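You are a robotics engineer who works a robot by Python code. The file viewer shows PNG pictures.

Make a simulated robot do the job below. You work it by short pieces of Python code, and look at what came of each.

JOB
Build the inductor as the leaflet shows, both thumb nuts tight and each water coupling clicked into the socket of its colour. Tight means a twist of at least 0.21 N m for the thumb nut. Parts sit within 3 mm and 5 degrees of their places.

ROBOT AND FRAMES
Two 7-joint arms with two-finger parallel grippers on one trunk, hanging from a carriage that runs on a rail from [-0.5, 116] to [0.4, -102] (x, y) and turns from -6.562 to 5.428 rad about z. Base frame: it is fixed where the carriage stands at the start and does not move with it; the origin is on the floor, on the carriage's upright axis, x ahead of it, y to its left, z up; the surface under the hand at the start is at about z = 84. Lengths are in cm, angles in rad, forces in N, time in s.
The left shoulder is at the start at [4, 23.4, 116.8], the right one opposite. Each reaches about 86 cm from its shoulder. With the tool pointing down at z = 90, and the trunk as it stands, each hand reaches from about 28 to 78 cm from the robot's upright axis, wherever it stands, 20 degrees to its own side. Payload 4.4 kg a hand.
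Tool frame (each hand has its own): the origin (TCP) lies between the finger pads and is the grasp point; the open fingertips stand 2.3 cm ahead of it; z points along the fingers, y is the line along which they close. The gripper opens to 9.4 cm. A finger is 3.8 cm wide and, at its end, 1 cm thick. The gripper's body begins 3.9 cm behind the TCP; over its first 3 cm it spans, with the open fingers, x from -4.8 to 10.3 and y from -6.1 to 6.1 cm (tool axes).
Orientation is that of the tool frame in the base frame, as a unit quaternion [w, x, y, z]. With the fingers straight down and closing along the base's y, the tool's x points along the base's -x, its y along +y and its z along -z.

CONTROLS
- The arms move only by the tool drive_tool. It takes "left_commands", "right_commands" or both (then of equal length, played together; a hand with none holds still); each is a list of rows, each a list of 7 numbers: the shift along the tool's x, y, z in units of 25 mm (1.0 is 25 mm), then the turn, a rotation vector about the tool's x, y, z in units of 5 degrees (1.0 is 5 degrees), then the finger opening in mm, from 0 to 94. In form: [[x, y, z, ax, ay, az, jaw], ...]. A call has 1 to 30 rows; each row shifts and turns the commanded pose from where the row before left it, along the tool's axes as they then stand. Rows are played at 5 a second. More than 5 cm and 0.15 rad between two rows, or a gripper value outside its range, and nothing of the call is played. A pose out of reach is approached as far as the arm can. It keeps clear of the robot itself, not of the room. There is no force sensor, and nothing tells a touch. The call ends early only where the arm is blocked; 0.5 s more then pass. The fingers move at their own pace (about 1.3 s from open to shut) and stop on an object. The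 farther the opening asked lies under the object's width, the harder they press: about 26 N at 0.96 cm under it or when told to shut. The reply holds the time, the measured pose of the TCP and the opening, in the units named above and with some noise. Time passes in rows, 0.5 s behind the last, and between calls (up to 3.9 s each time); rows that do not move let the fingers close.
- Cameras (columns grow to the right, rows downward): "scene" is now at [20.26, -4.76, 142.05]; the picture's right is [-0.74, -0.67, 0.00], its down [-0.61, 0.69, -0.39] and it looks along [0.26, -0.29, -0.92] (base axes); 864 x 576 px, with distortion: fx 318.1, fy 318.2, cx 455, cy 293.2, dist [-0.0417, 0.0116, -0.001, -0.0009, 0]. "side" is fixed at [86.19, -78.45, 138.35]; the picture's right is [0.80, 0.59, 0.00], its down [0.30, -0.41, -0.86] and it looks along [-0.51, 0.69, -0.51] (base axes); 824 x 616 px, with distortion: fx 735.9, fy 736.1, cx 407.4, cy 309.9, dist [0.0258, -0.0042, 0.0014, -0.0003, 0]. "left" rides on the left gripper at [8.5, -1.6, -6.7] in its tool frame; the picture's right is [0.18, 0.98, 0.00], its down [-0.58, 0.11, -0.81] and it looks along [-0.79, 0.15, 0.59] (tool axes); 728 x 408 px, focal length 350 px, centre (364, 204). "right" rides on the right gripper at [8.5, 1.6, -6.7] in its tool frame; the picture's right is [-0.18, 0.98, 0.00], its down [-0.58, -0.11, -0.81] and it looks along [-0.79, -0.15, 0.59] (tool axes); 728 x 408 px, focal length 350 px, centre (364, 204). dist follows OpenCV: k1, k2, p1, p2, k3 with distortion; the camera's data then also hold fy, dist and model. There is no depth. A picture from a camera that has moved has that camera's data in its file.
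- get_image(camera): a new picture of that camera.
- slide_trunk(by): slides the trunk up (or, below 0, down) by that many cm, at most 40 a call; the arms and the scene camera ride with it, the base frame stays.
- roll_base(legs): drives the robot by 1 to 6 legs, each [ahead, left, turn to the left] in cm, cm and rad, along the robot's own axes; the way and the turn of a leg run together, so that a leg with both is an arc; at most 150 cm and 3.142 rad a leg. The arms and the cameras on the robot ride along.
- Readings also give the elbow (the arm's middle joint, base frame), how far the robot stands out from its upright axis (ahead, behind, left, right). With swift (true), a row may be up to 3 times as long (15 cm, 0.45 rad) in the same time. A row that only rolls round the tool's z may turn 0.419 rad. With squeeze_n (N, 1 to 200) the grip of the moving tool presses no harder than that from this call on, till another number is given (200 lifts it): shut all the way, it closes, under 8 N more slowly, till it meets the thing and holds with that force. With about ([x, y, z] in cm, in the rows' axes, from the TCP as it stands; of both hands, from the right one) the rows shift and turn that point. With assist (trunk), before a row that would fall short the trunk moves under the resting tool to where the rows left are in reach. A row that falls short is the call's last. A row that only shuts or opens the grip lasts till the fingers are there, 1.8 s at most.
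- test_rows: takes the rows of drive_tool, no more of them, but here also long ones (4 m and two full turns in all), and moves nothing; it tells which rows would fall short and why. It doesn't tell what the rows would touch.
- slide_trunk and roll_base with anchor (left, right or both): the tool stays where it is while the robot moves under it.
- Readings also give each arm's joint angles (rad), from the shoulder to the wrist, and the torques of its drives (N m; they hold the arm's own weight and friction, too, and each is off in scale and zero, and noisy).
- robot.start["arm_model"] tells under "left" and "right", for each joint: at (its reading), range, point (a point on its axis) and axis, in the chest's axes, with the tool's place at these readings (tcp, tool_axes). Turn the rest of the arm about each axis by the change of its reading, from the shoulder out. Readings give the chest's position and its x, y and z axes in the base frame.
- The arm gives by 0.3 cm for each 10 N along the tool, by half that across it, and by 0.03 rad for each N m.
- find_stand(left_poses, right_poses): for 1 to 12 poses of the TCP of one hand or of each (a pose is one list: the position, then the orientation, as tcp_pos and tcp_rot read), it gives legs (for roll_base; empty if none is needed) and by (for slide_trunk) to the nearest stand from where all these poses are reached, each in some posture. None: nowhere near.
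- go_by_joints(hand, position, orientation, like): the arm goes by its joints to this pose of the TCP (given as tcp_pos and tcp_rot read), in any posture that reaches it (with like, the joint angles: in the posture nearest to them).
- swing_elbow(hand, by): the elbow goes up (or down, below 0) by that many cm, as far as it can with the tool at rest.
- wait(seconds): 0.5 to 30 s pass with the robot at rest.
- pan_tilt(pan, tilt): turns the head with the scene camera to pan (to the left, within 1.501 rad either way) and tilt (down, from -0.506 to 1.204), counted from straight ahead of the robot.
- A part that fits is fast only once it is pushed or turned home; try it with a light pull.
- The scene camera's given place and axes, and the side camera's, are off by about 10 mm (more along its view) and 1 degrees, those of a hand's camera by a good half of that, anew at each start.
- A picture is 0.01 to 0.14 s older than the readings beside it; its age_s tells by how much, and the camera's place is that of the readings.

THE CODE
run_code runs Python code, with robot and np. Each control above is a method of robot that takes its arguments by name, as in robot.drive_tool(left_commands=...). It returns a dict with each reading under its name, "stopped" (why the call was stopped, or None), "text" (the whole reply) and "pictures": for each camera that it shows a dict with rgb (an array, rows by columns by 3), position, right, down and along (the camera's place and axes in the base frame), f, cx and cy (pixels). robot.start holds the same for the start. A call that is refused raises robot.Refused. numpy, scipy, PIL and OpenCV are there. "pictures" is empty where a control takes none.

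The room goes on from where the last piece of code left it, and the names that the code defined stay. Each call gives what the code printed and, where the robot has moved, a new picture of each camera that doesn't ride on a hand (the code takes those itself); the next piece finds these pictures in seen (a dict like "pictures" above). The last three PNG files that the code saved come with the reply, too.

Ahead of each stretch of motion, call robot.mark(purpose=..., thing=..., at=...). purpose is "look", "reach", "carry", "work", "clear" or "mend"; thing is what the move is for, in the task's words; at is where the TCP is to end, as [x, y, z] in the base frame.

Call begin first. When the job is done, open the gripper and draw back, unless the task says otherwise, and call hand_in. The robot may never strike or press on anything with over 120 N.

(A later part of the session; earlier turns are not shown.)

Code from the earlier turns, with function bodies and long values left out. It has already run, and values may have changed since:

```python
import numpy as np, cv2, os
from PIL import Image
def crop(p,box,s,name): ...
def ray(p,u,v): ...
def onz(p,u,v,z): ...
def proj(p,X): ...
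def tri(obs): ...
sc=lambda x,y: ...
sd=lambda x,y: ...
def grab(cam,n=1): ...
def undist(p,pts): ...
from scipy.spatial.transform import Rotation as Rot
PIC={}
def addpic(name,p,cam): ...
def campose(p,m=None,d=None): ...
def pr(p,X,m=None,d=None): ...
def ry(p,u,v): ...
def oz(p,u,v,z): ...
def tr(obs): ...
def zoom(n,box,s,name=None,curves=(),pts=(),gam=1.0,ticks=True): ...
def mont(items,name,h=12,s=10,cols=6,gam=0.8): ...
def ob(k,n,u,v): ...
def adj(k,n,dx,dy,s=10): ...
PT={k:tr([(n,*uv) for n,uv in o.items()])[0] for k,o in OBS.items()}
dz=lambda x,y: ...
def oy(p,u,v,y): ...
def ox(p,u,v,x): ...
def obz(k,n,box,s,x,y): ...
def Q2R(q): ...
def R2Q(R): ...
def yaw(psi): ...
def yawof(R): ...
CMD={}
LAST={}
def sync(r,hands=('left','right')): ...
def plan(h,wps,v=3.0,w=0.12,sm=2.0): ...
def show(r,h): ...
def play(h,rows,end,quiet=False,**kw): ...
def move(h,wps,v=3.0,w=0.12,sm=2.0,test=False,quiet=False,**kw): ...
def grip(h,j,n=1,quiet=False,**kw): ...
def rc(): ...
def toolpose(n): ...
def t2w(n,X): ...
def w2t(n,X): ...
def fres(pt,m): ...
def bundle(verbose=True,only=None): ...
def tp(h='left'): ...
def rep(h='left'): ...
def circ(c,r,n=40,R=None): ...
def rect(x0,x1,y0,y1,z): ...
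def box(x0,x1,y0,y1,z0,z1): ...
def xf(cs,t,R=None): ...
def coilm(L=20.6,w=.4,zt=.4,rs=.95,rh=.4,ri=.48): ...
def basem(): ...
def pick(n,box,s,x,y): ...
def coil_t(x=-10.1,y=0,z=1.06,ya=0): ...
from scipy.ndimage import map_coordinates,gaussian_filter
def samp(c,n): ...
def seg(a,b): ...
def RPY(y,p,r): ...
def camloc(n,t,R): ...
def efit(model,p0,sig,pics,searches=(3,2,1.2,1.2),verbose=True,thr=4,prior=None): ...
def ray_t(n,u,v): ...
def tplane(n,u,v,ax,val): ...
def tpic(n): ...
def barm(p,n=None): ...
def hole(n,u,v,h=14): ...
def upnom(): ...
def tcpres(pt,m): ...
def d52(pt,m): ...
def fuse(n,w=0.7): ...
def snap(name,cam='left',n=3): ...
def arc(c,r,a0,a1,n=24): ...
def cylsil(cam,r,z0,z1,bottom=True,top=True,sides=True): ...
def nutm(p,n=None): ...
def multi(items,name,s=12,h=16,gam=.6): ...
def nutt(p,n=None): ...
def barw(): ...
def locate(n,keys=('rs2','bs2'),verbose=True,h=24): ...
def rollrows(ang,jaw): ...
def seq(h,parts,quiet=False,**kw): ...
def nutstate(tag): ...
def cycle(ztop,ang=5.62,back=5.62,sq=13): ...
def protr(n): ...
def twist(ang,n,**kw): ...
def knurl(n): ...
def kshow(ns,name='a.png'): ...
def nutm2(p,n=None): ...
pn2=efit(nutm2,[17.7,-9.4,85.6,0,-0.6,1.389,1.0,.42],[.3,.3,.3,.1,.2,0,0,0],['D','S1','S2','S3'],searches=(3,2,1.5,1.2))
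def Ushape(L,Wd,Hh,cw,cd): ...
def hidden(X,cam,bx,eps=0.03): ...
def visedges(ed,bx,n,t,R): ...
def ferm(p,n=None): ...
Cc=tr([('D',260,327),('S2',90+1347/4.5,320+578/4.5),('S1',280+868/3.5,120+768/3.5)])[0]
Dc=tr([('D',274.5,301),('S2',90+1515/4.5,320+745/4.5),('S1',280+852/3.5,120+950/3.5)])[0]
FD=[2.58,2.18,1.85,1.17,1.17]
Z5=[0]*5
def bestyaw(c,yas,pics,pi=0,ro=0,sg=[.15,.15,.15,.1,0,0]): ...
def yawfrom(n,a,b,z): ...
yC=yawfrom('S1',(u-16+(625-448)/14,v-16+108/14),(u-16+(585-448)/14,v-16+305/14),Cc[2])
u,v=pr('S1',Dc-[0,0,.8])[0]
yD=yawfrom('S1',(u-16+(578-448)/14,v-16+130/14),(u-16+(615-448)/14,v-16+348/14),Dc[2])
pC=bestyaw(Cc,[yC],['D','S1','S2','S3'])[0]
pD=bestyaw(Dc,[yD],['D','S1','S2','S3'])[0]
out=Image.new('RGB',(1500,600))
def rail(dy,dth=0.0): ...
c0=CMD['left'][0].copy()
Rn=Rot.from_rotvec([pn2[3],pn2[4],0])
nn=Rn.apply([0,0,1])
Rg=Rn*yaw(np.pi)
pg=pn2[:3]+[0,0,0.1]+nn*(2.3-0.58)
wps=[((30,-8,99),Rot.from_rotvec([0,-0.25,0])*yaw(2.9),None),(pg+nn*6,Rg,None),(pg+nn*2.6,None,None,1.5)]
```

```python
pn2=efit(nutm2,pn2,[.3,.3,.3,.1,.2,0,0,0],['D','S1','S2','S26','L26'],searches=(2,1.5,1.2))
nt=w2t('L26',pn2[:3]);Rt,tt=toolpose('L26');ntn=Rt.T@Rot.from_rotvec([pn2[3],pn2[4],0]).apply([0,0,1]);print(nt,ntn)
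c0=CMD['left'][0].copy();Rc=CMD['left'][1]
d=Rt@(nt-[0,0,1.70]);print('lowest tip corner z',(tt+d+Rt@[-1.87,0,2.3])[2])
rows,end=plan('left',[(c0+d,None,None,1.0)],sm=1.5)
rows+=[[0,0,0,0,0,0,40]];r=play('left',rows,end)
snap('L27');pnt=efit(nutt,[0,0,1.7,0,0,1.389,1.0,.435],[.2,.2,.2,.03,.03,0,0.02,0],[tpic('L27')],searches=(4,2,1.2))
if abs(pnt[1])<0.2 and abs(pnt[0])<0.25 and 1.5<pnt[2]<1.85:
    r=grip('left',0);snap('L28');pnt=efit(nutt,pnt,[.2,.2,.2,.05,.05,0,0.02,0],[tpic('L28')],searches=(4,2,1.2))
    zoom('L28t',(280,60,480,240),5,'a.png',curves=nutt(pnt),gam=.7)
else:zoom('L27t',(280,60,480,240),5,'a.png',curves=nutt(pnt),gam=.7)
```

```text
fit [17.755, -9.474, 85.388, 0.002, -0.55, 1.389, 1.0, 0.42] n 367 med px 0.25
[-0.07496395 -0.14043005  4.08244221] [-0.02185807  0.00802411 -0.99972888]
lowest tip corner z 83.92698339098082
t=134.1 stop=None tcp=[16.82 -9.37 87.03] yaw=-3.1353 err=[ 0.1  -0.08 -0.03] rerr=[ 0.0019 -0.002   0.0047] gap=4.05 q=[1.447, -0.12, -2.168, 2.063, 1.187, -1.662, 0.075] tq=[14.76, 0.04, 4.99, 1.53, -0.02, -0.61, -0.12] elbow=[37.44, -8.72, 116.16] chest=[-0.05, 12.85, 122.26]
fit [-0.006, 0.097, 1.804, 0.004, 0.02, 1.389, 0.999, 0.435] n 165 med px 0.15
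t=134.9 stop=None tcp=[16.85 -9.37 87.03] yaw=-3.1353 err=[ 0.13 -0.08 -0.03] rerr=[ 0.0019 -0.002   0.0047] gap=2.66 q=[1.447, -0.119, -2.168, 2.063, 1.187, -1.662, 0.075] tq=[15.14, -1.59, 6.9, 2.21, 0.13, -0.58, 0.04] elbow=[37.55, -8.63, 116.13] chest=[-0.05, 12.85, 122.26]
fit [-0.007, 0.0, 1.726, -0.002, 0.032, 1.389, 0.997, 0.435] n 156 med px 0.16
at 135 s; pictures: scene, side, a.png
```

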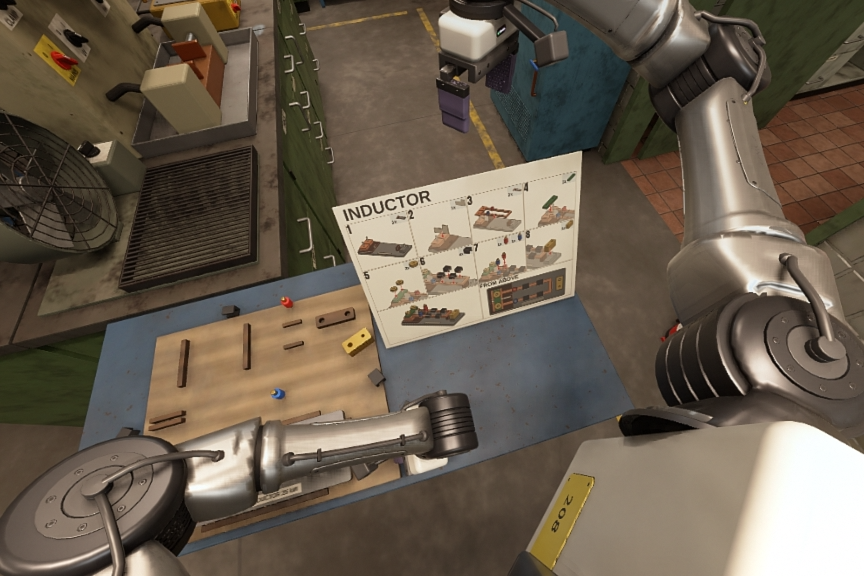

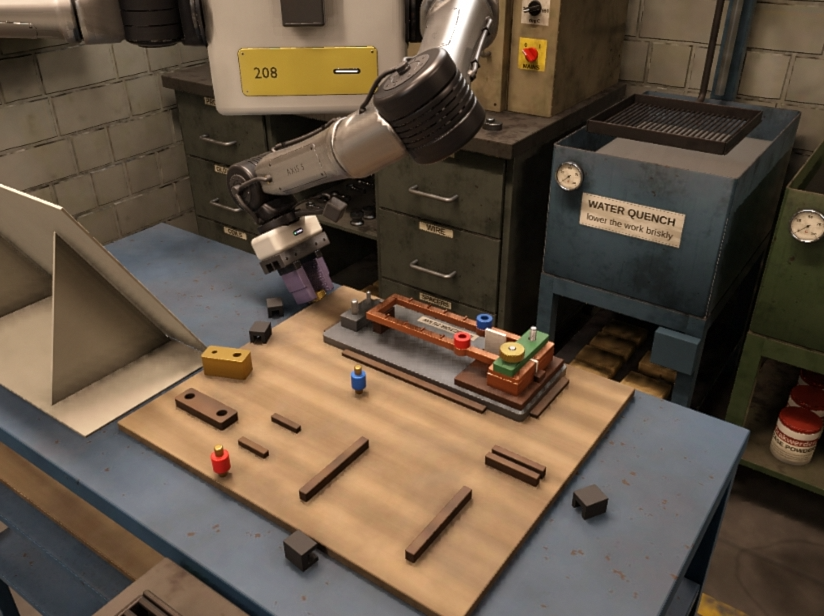

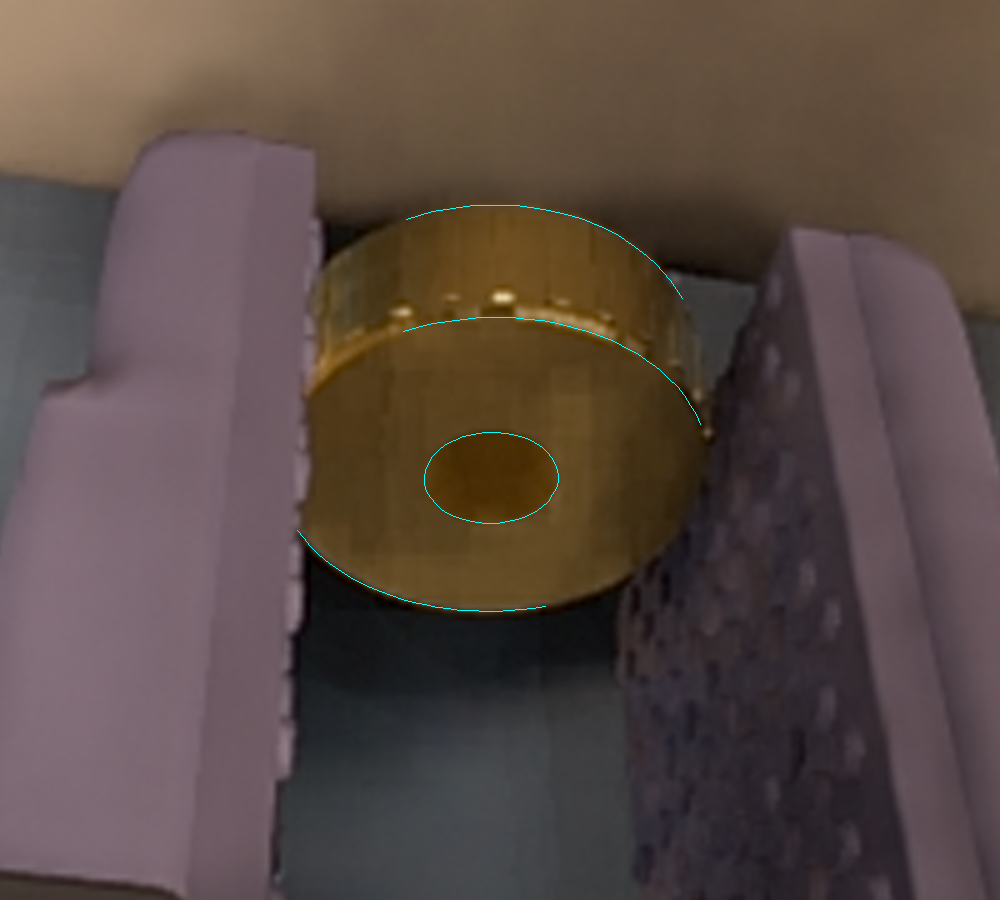

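```python
robot.mark(purpose="carry",thing="second thumb nut",at=[53.55,-9.69,94.3])
OFF=np.array([0.1,-0.06,-0.04]);c0=CMD['left'][0].copy();Rp=yaw(-0.95)
tg=np.array([53.55,-9.69,96.0])-OFF
wps=[(c0+[-1,0,3],None,None,1.5),((23,-9,96.5),Rot.from_rotvec([0,-0.3,0])*yaw(-2.8),None),((38,-9.5,98),yaw(-1.9),None),(tg+[-1,0,1.8],Rp,None),(tg+[0,0,0.9],None,None,1.5),(tg,None,None,1.0)]
r=move('left',wps,w=0.14)
snap('L29');snap('D29','side',6);locate('L29')
pnt=efit(nutt,[0,0,1.75,0,0.02,1.389,1.0,.435],[.2,.2,.2,.03,.03,0,0.02,0],[tpic('L29')],searches=(3,2,1.2))
print(t2w('L29',pnt[:3]),w2t('L29',PT['stud2']))
def studm(c):return [circ(c,.265),circ(c-[0,0,1.53],.38)]
zoom('L29',(200,0,560,300),3.5,'a.png',curves=studm(PT['stud2'])+barw(),gam=.7)
zoom('D29',(490,295,570,375),12,'b.png',gam=.7,curves=studm(PT['stud2'])+[t2w('L29',c) for c in [circ(pnt[:3],1.4),circ(pnt[:3],.43),circ(pnt[:3]+[0,0,1],1.4)]])
```

```text
t=140.7 stop=None tcp=[53.52 -9.74 96.07] yaw=-0.9514 err=[ 0.07 -0.11  0.03] rerr=[ 0.0017 -0.0054 -0.0014] gap=2.67 q=[1.525, 0.906, -1.806, 1.808, 1.475, -1.318, 0.871] tq=[18.12, -0.2, 8.7, 0.14, -0.05, -0.11, 0.08] elbow=[58.12, 21.4, 120.8] chest=[-0.02, 13.0, 122.52]
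L29 used ['rs2'] tool [53.52 -9.8  96.07] cmd [53.45 -9.63 96.04] diff [ 0.07 -0.17  0.03]
fit [-0.046, 0.013, 1.777, -0.004, 0.031, 1.389, 1.003, 0.435] n 159 med px 0.13
[53.57153324 -9.82696471 94.29696566] [0.08233591 0.06048868 3.8838783 ]
at 141 s; pictures: scene, side, a.png, b.png
```

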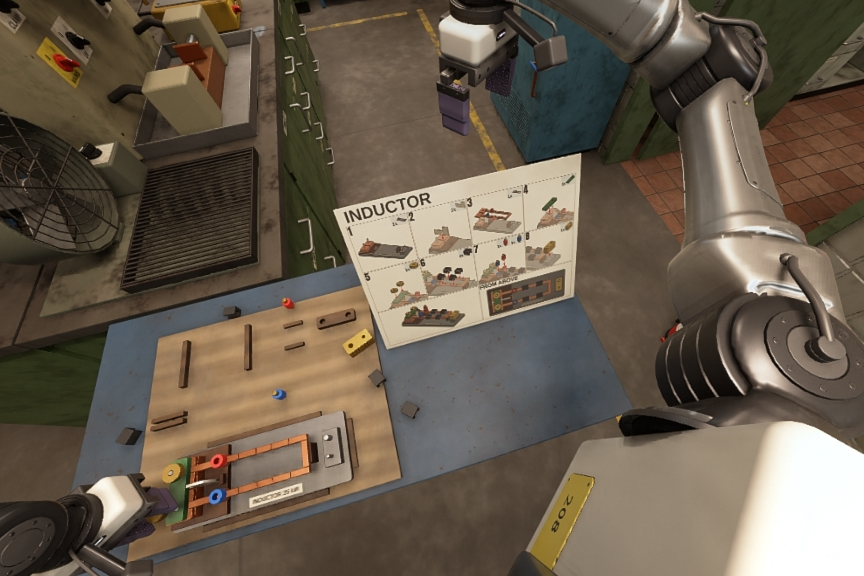

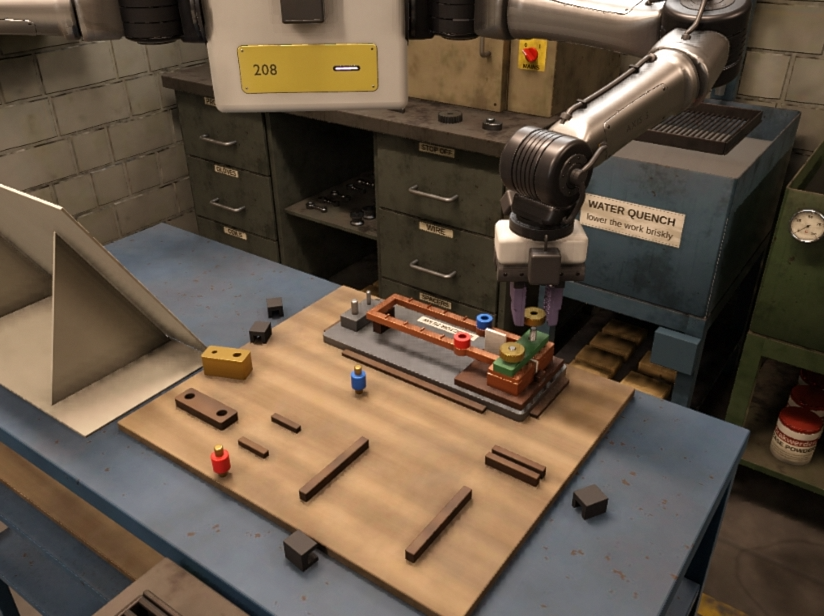

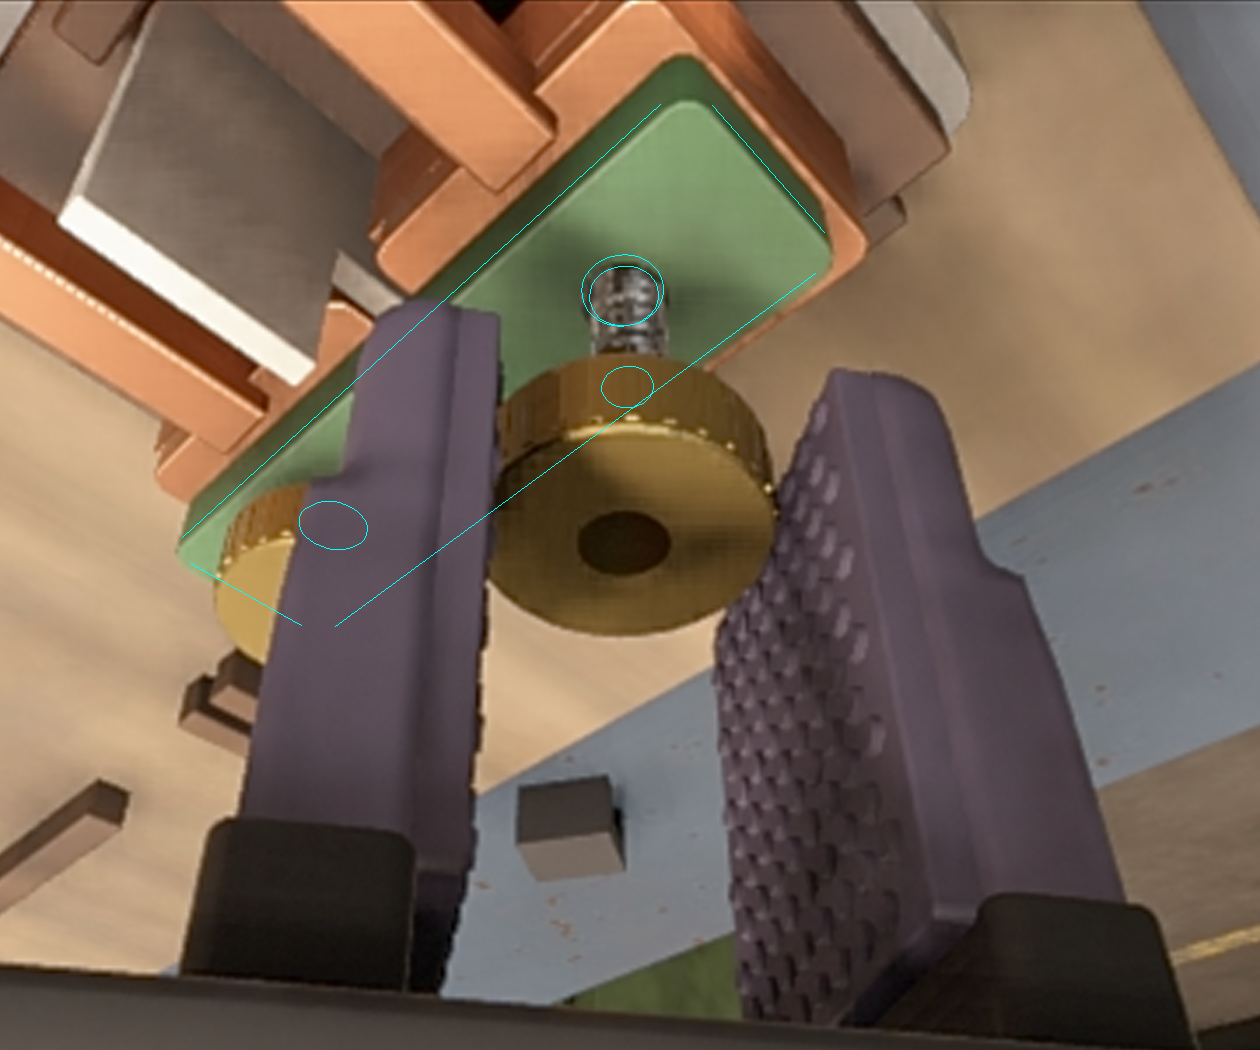

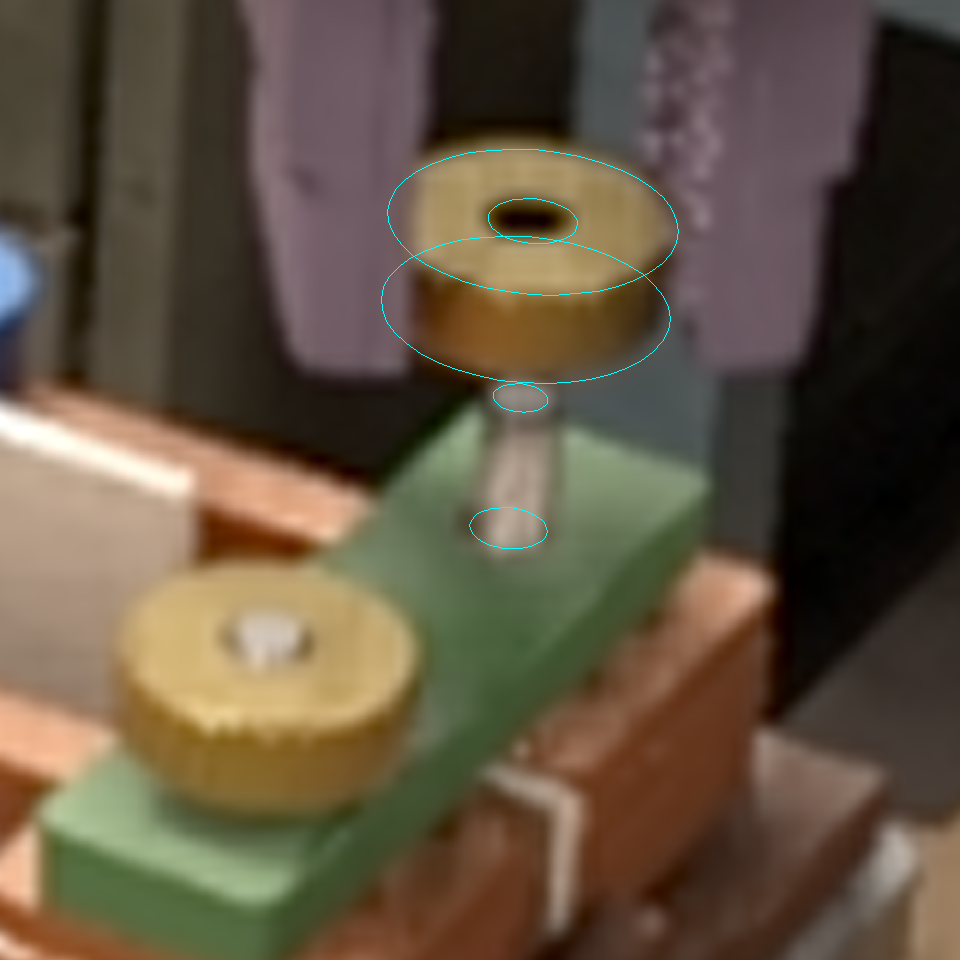

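```python
c0=CMD['left'][0].copy();Rc=CMD['left'][1];d=Rc.apply([0.09,0.11,0])
r=move('left',[(c0+d+[0,0,-0.35],None,None,0.4),(c0+d+[0,0,-1.98],None,None,0.4)],sm=1)
X,tq,e=nutstate('2_a')
pnt=efit(nutt,[0,0,1.75,0,0.02,1.389,1.0,.435],[.2,.2,.2,.03,.03,0,0.02,0],[tpic('N2_a')],searches=(3,2,1.2));print(t2w('N2_a',pnt[:3]))
zoom('N2_a',(260,40,500,240),4,'a.png',gam=.7)
```

```text
t=142.3 stop=None tcp=[53.5  -9.74 94.35] yaw=-0.9514 err=[ 0.01 -0.25  0.29] rerr=[-0.0001 -0.0045 -0.0014] gap=2.67 q=[1.496, 0.904, -1.812, 1.796, 1.452, -1.293, 0.869] tq=[15.08, 0.77, 7.15, -0.98, -0.2, -0.32, -0.2] elbow=[58.38, 21.34, 119.96] chest=[-0.02, 13.0, 122.51]
N2_a nut [53.23 -9.45 93.38] in tool [ 0.43 -0.15  0.96] tool-cmd [ 0.11 -0.23  0.28] tq7 -0.2 yaw lag -0.0014 q7 0.869 gap 2.67 t 142.3
fit [-0.04, 0.01, 1.774, 0.005, 0.021, 1.389, 1.009, 0.435] n 166 med px 0.13
[53.64100427 -9.74711611 92.56624232]
at 142 s; pictures: scene, side, a.png
```

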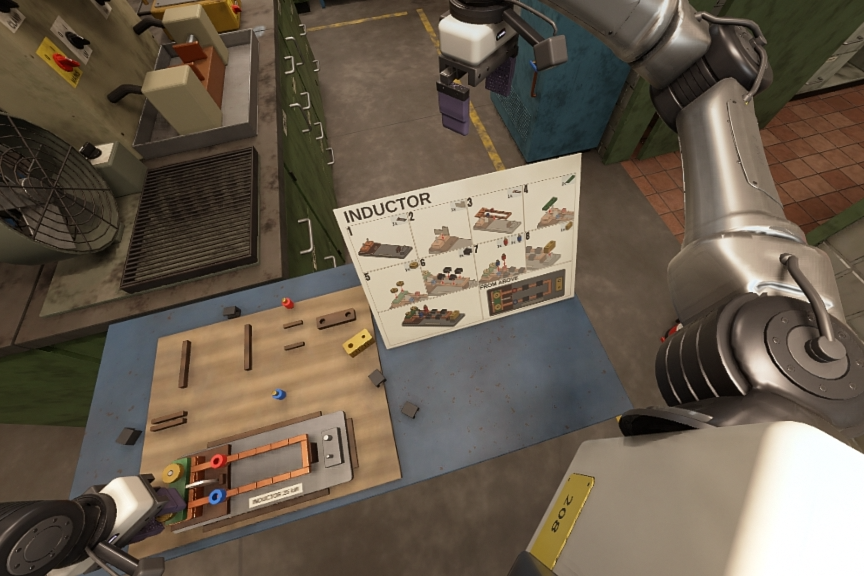

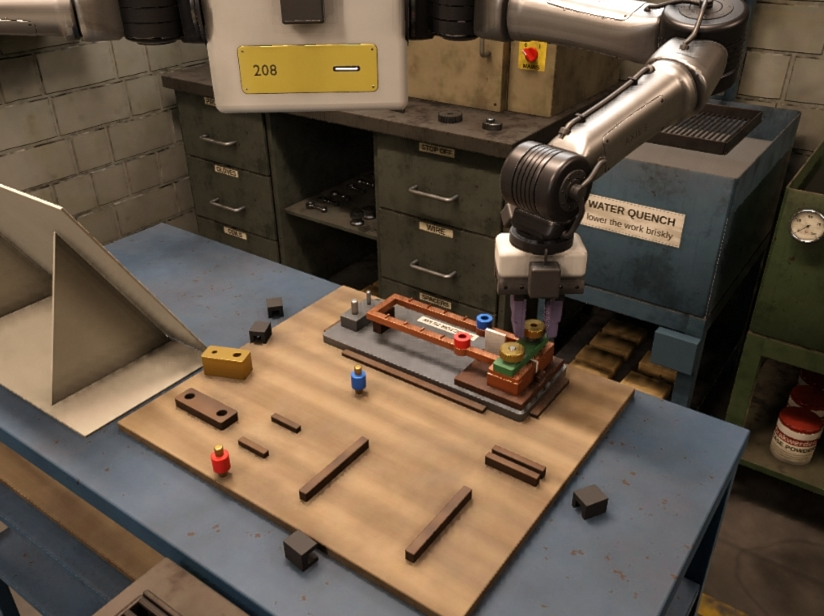

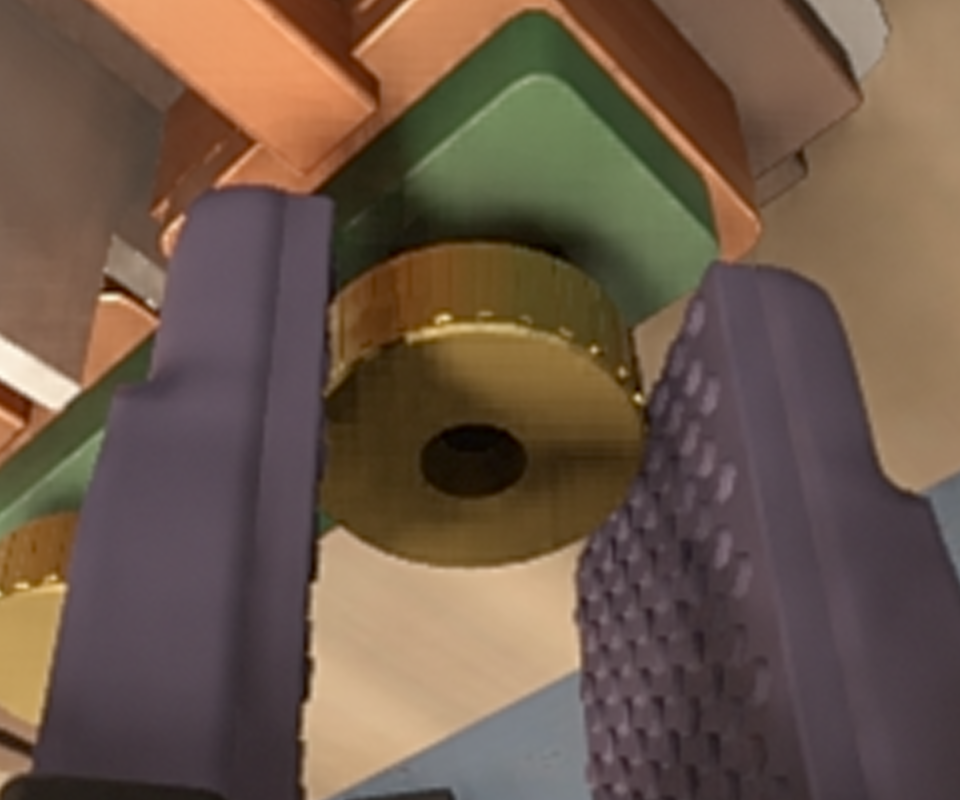

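```python
robot.mark(purpose="work",thing="second thumb nut",at=[53.55,-9.69,93.35])
def nutstate(tag,z0=1.26):
    n=f'N{tag}';snap(n);t=locate(n,verbose=False)
    q=efit(nutt,[0.0,0,z0,0,0.015,1.389,1.0,.435],[.2,.2,.2,.01,.01,0,0.02,0],[tpic(n)],searches=(5,3,2,1.2),verbose=False)
    R=Q2R(LAST['left_tcp_rot']);e=(R*CMD['left'][1].inv()).as_rotvec()[2]
    X=t2w(n,q[:3]);print(n,'nut',X.round(2),'in tool',q[:3].round(2),'tool-cmd',(t-CMD['left'][0]).round(2),'tq7',LAST['left_joint torques'][6],'yaw lag',round(e,4),'q7',LAST['left_joint angles'][6],'gap',LAST['left_finger_gap'],'t',LAST['time_s'])
    return X,LAST['left_joint torques'][6],e
r=seq('left',[('m',[0,-0.07,0.03],0),('r',3.65,0)],quiet=True)
X,tq,e=nutstate('2_0',1.75)
if X[2]<92.55 and not r['stopped']:
    zt=92.49
    for i in range(1,4):
        r=cycle(zt+0.04,sq=200)
        X,tq,e=nutstate(f'2_{i}');print('protrusion',round(protr(f'N2_{i}'),2))
        if r['stopped']:break
        zt-=0.112
    zoom(f'N2_{i}',(260,40,500,240),4,'a.png',gam=.7)
else:zoom('N2_0',(260,40,500,240),4,'a.png',gam=.7)
```

```text
N2_0 nut [53.55 -9.66 92.48] in tool [-0.03  0.01  1.73] tool-cmd [ 0.07 -0.13  0.12] tq7 0.0 yaw lag -0.0035 q7 -2.782 gap 2.66 t 145.0
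N2_1 nut [53.58 -9.69 92.43] in tool [-0.11  0.    1.22] tool-cmd [ 0.11 -0.24 -0.11] tq7 0.09 yaw lag -0.002 q7 -2.775 gap 2.7 t 154.4
protrusion -0.14
N2_2 nut [53.53 -9.68 92.24] in tool [-0.1   0.    1.33] tool-cmd [ 0.05 -0.21 -0.06] tq7 -0.22 yaw lag 0.0008 q7 -2.772 gap 2.66 t 162.9
protrusion -0.1
N2_3 nut [53.56 -9.74 92.2 ] in tool [ 0.08 -0.01  1.25] tool-cmd [ 0.05 -0.1  -0.08] tq7 -0.05 yaw lag -0.0048 q7 -2.78 gap 2.67 t 171.8
protrusion 0.09
at 172 s; pictures: scene, side, a.png
```

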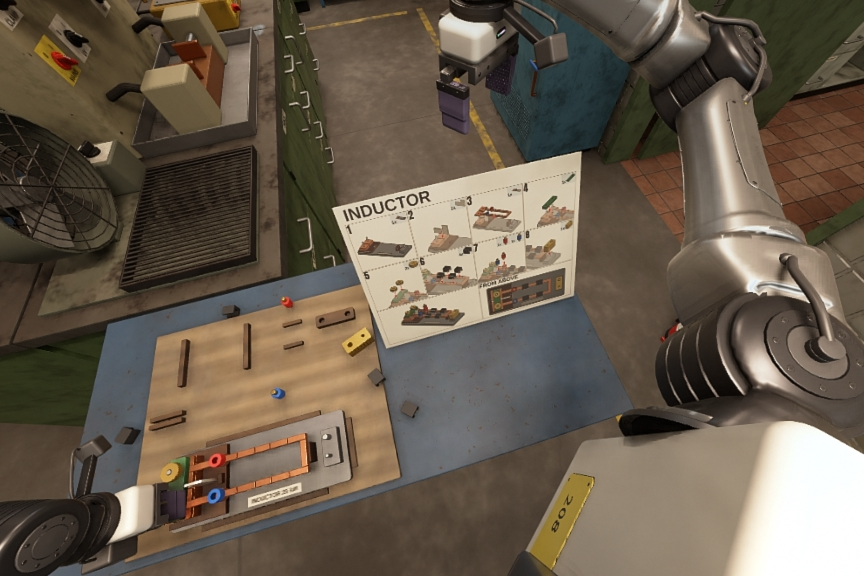

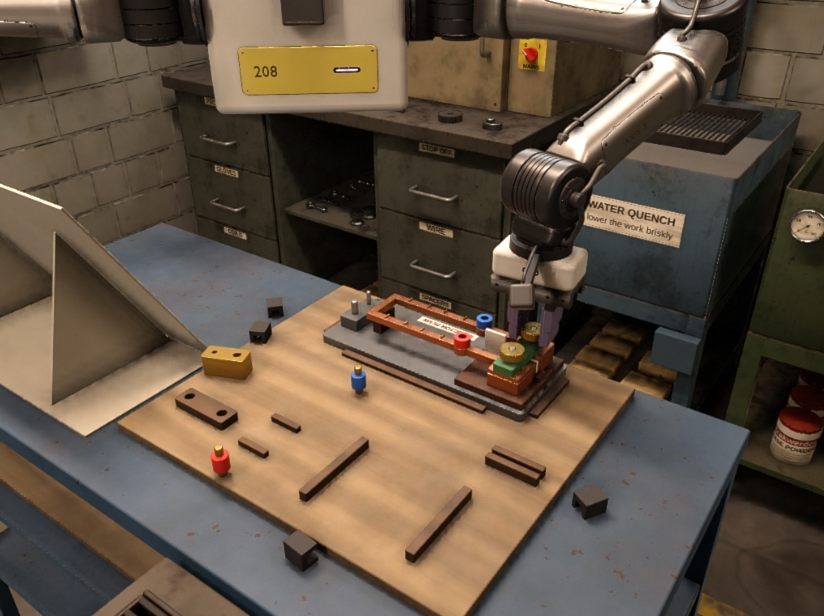

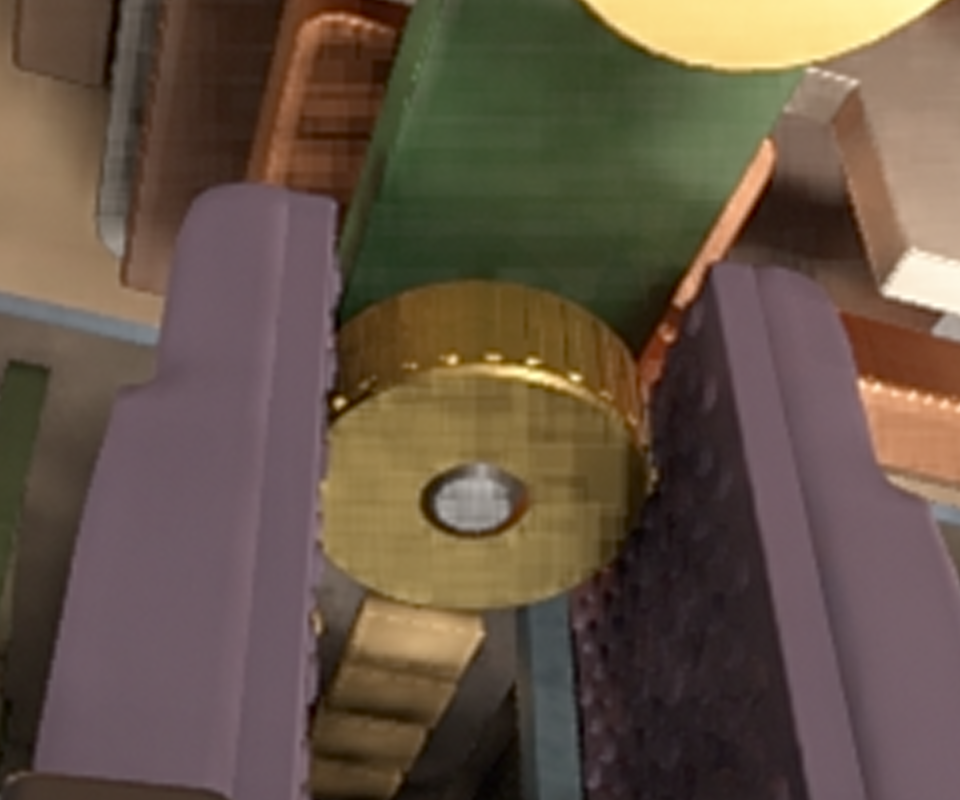

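```python
z=CMD['left'][0][2];zt=92.1+1.2
r=seq('left',[('g',34,1),('m',[0,0,94.25-z],34),('r',-5.62,34),('m',[0,0,zt-94.25],34),('g',34,1),('g',0,1)],quiet=True)
snap('N2_4a')
r=seq('left',[('r',3.6,0)],quiet=True);X,tq,e=nutstate('2_4b',1.2);print(protr('N2_4b'))
def knurl(n):
    q=efit(nutt,[0.0,0,1.15,0,0.015,1.389,1.0,.435],[.2,.02,.2,.01,.01,0,0.02,0],[tpic(n)],searches=(5,3,2,1.2),verbose=False)
    a=np.linspace(-.9,.7,400);z=np.linspace(0.1,0.9,60);A,Z=np.meshgrid(a,z)
    X=np.stack([q[0]+1.4*np.cos(A),1.4*np.sin(A),q[2]+Z],-1).reshape(-1,3);uv=pr(n+'t',X)
    return map_coordinates(PIC[n]['rgbf'].sum(-1),[uv[:,1]-.5,uv[:,0]-.5],order=3).reshape(A.shape)
kshow(['N2_4a','N2_4b']);zoom('N2_4b',(260,40,500,240),4,'b.png',gam=.7)
```

```text
N2_4b nut [53.5  -9.82 92.06] in tool [-0.08  0.    1.2 ] tool-cmd [ 0.08 -0.21 -0.05] tq7 -0.07 yaw lag -0.0042 q7 -0.761 gap 2.67 t 179.3
0.5646333218274697
at 179 s; pictures: scene, side, a.png, b.png
```

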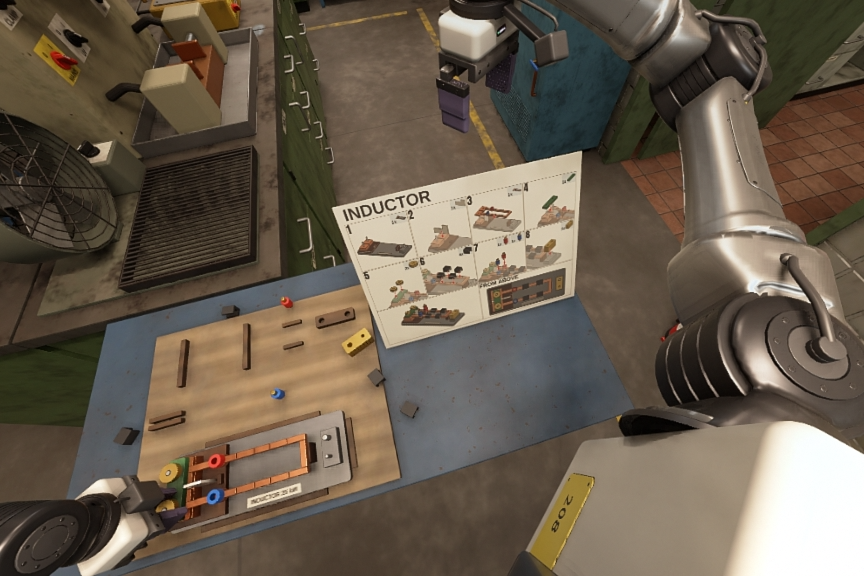

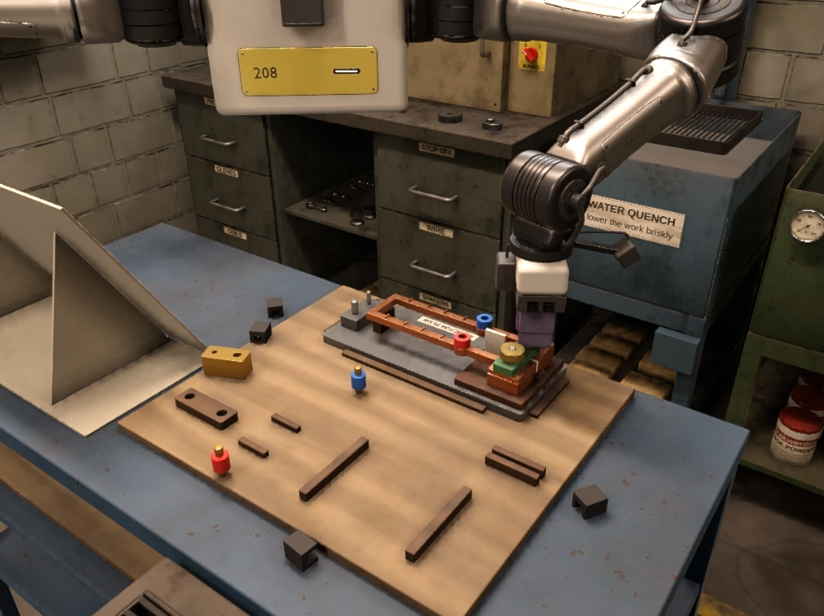

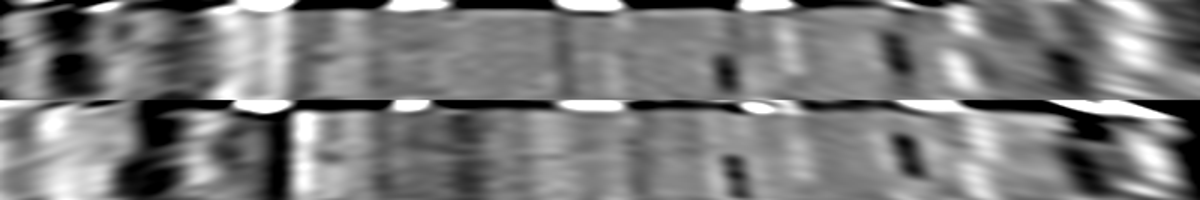

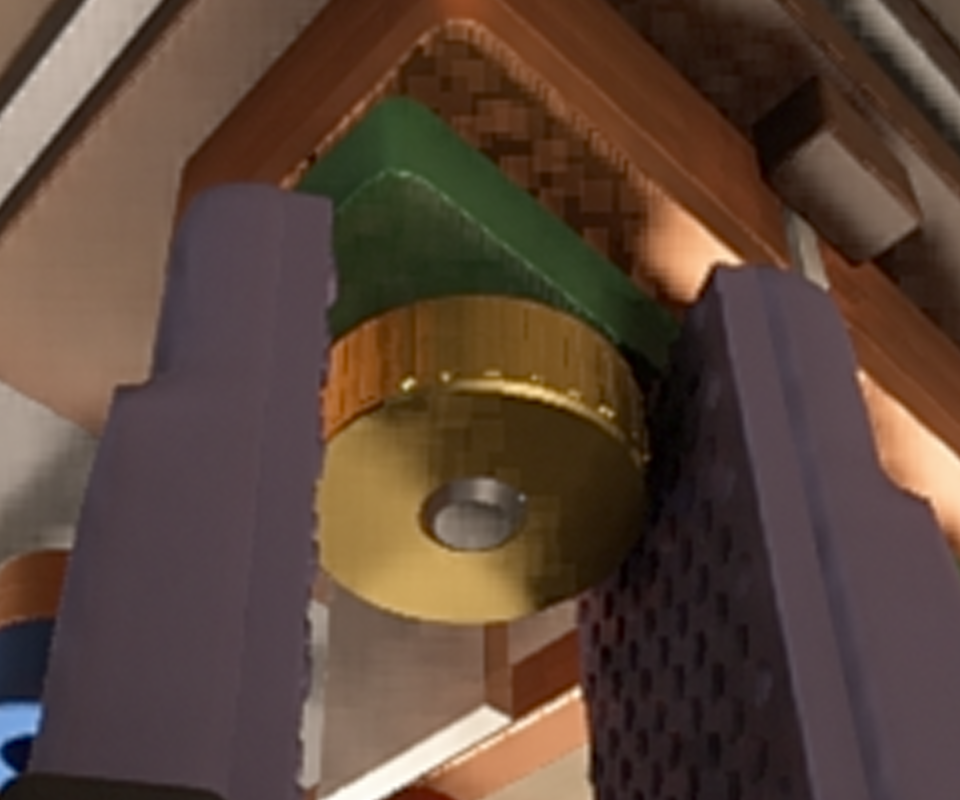

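```python
r=twist(0.55,4);snap('N2_5')
kshow(['N2_4a','N2_4b','N2_5']);zoom('N2_5',(260,40,500,240),4,'b.png',gam=.7)
```

```text
twist 0.55 tq [19.56, 0.51, 8.68, 1.63, 0.05, -0.21, -0.05] lag 0.0024 q [1.545, 0.883, -1.916, 1.78, 1.473, -1.216, -1.304] gap 2.67 None
at 180 s; pictures: scene, side, a.png, b.png
```

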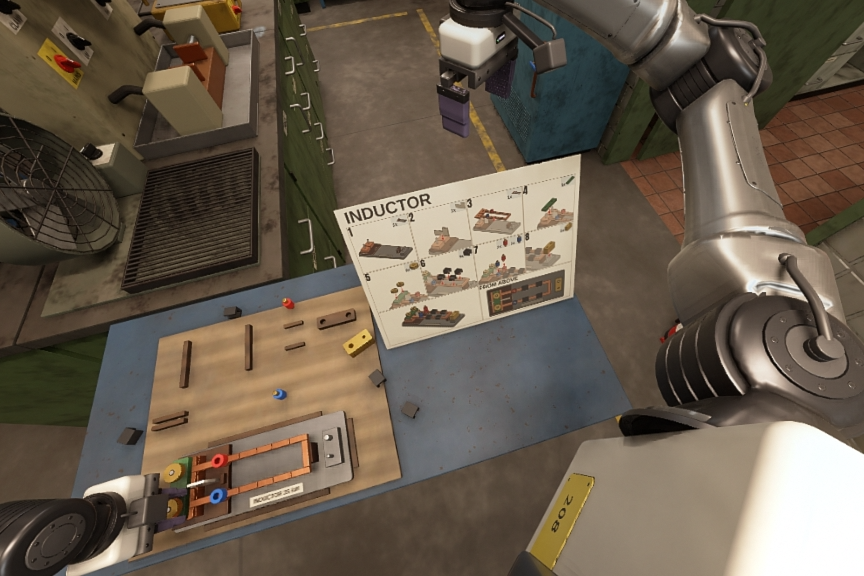

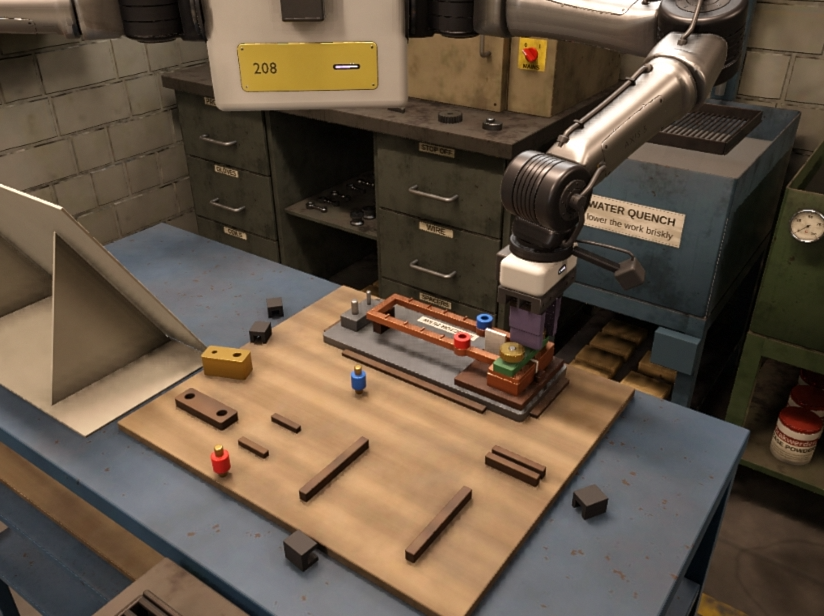

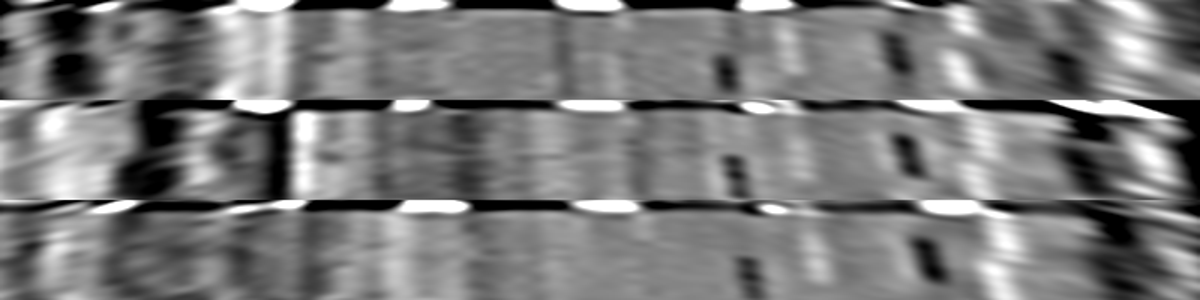

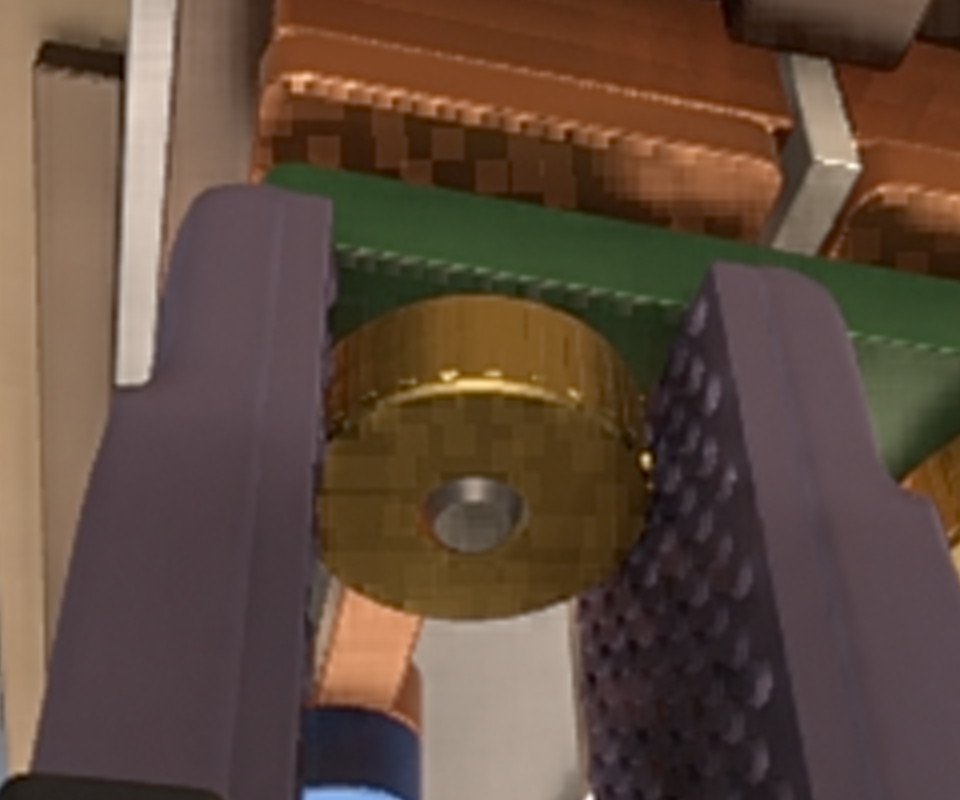

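```python
r=twist(0.12,3);snap('N2_6')
kshow(['N2_4b','N2_5','N2_6']);zoom('N2_6',(260,40,500,240),4,'b.png',gam=.7)
```

```text
twist 0.12 tq [18.77, 0.14, 9.18, 0.17, 0.16, -0.19, 0.08] lag 0.0004 q [1.543, 0.883, -1.915, 1.78, 1.473, -1.216, -1.428] gap 2.67 None
at 181 s; pictures: scene, side, a.png, b.png
```

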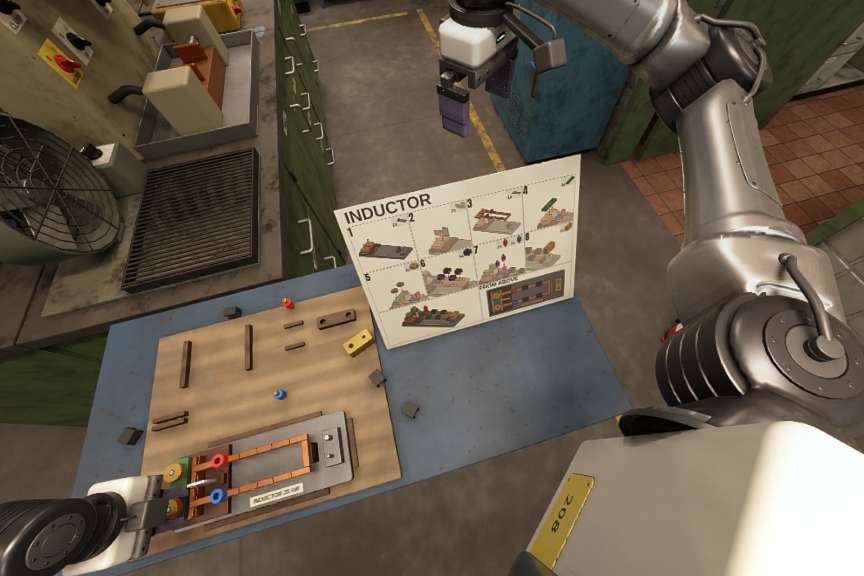

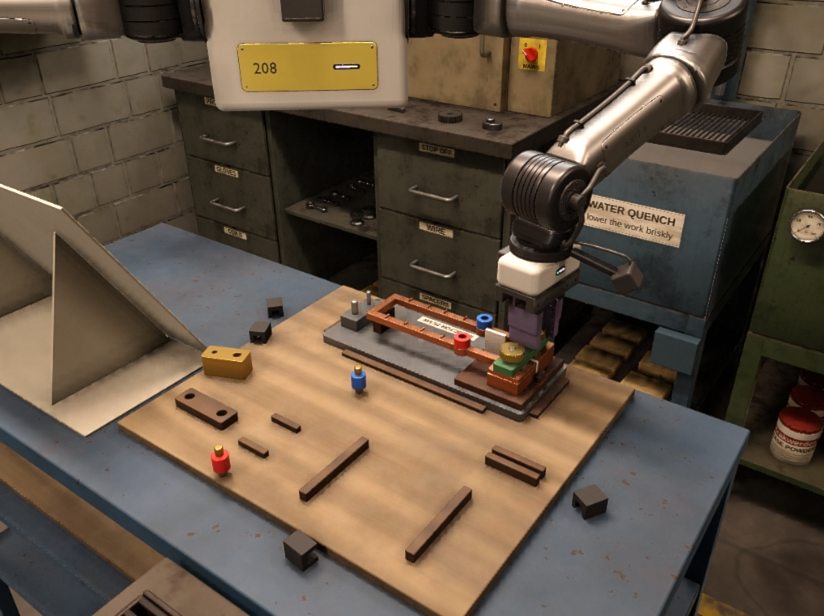

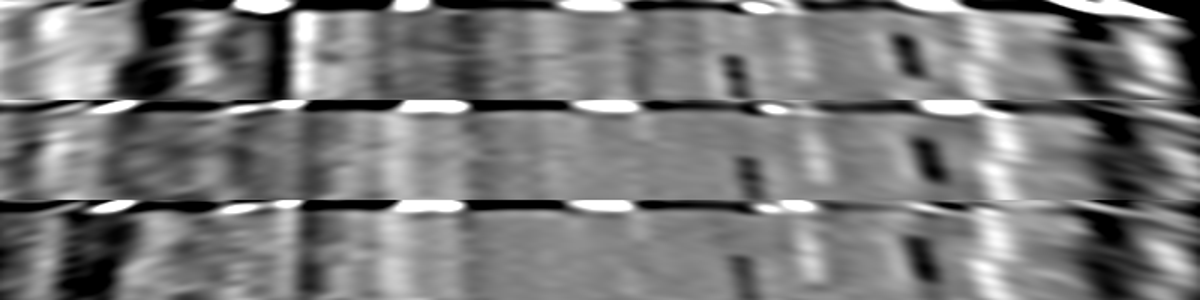

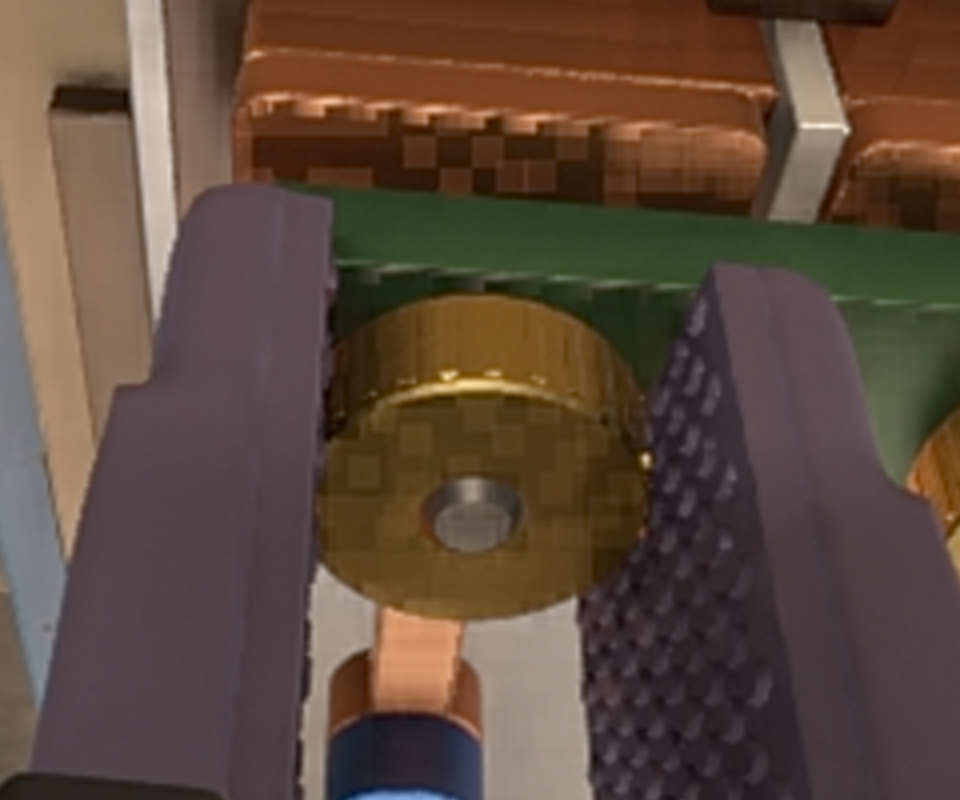

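```python
r=twist(0.8,5);snap('N2_7')
kshow(['N2_5','N2_6','N2_7']);zoom('N2_7',(260,40,500,240),4,'b.png',gam=.7)
```

```text
twist 0.8 tq [18.79, -0.28, 8.68, 0.19, -0.06, -0.27, -0.19] lag 0.0062 q [1.578, 0.876, -1.96, 1.78, 1.494, -1.194, -2.22] gap 2.69 None
at 183 s; pictures: scene, side, a.png, b.png
```

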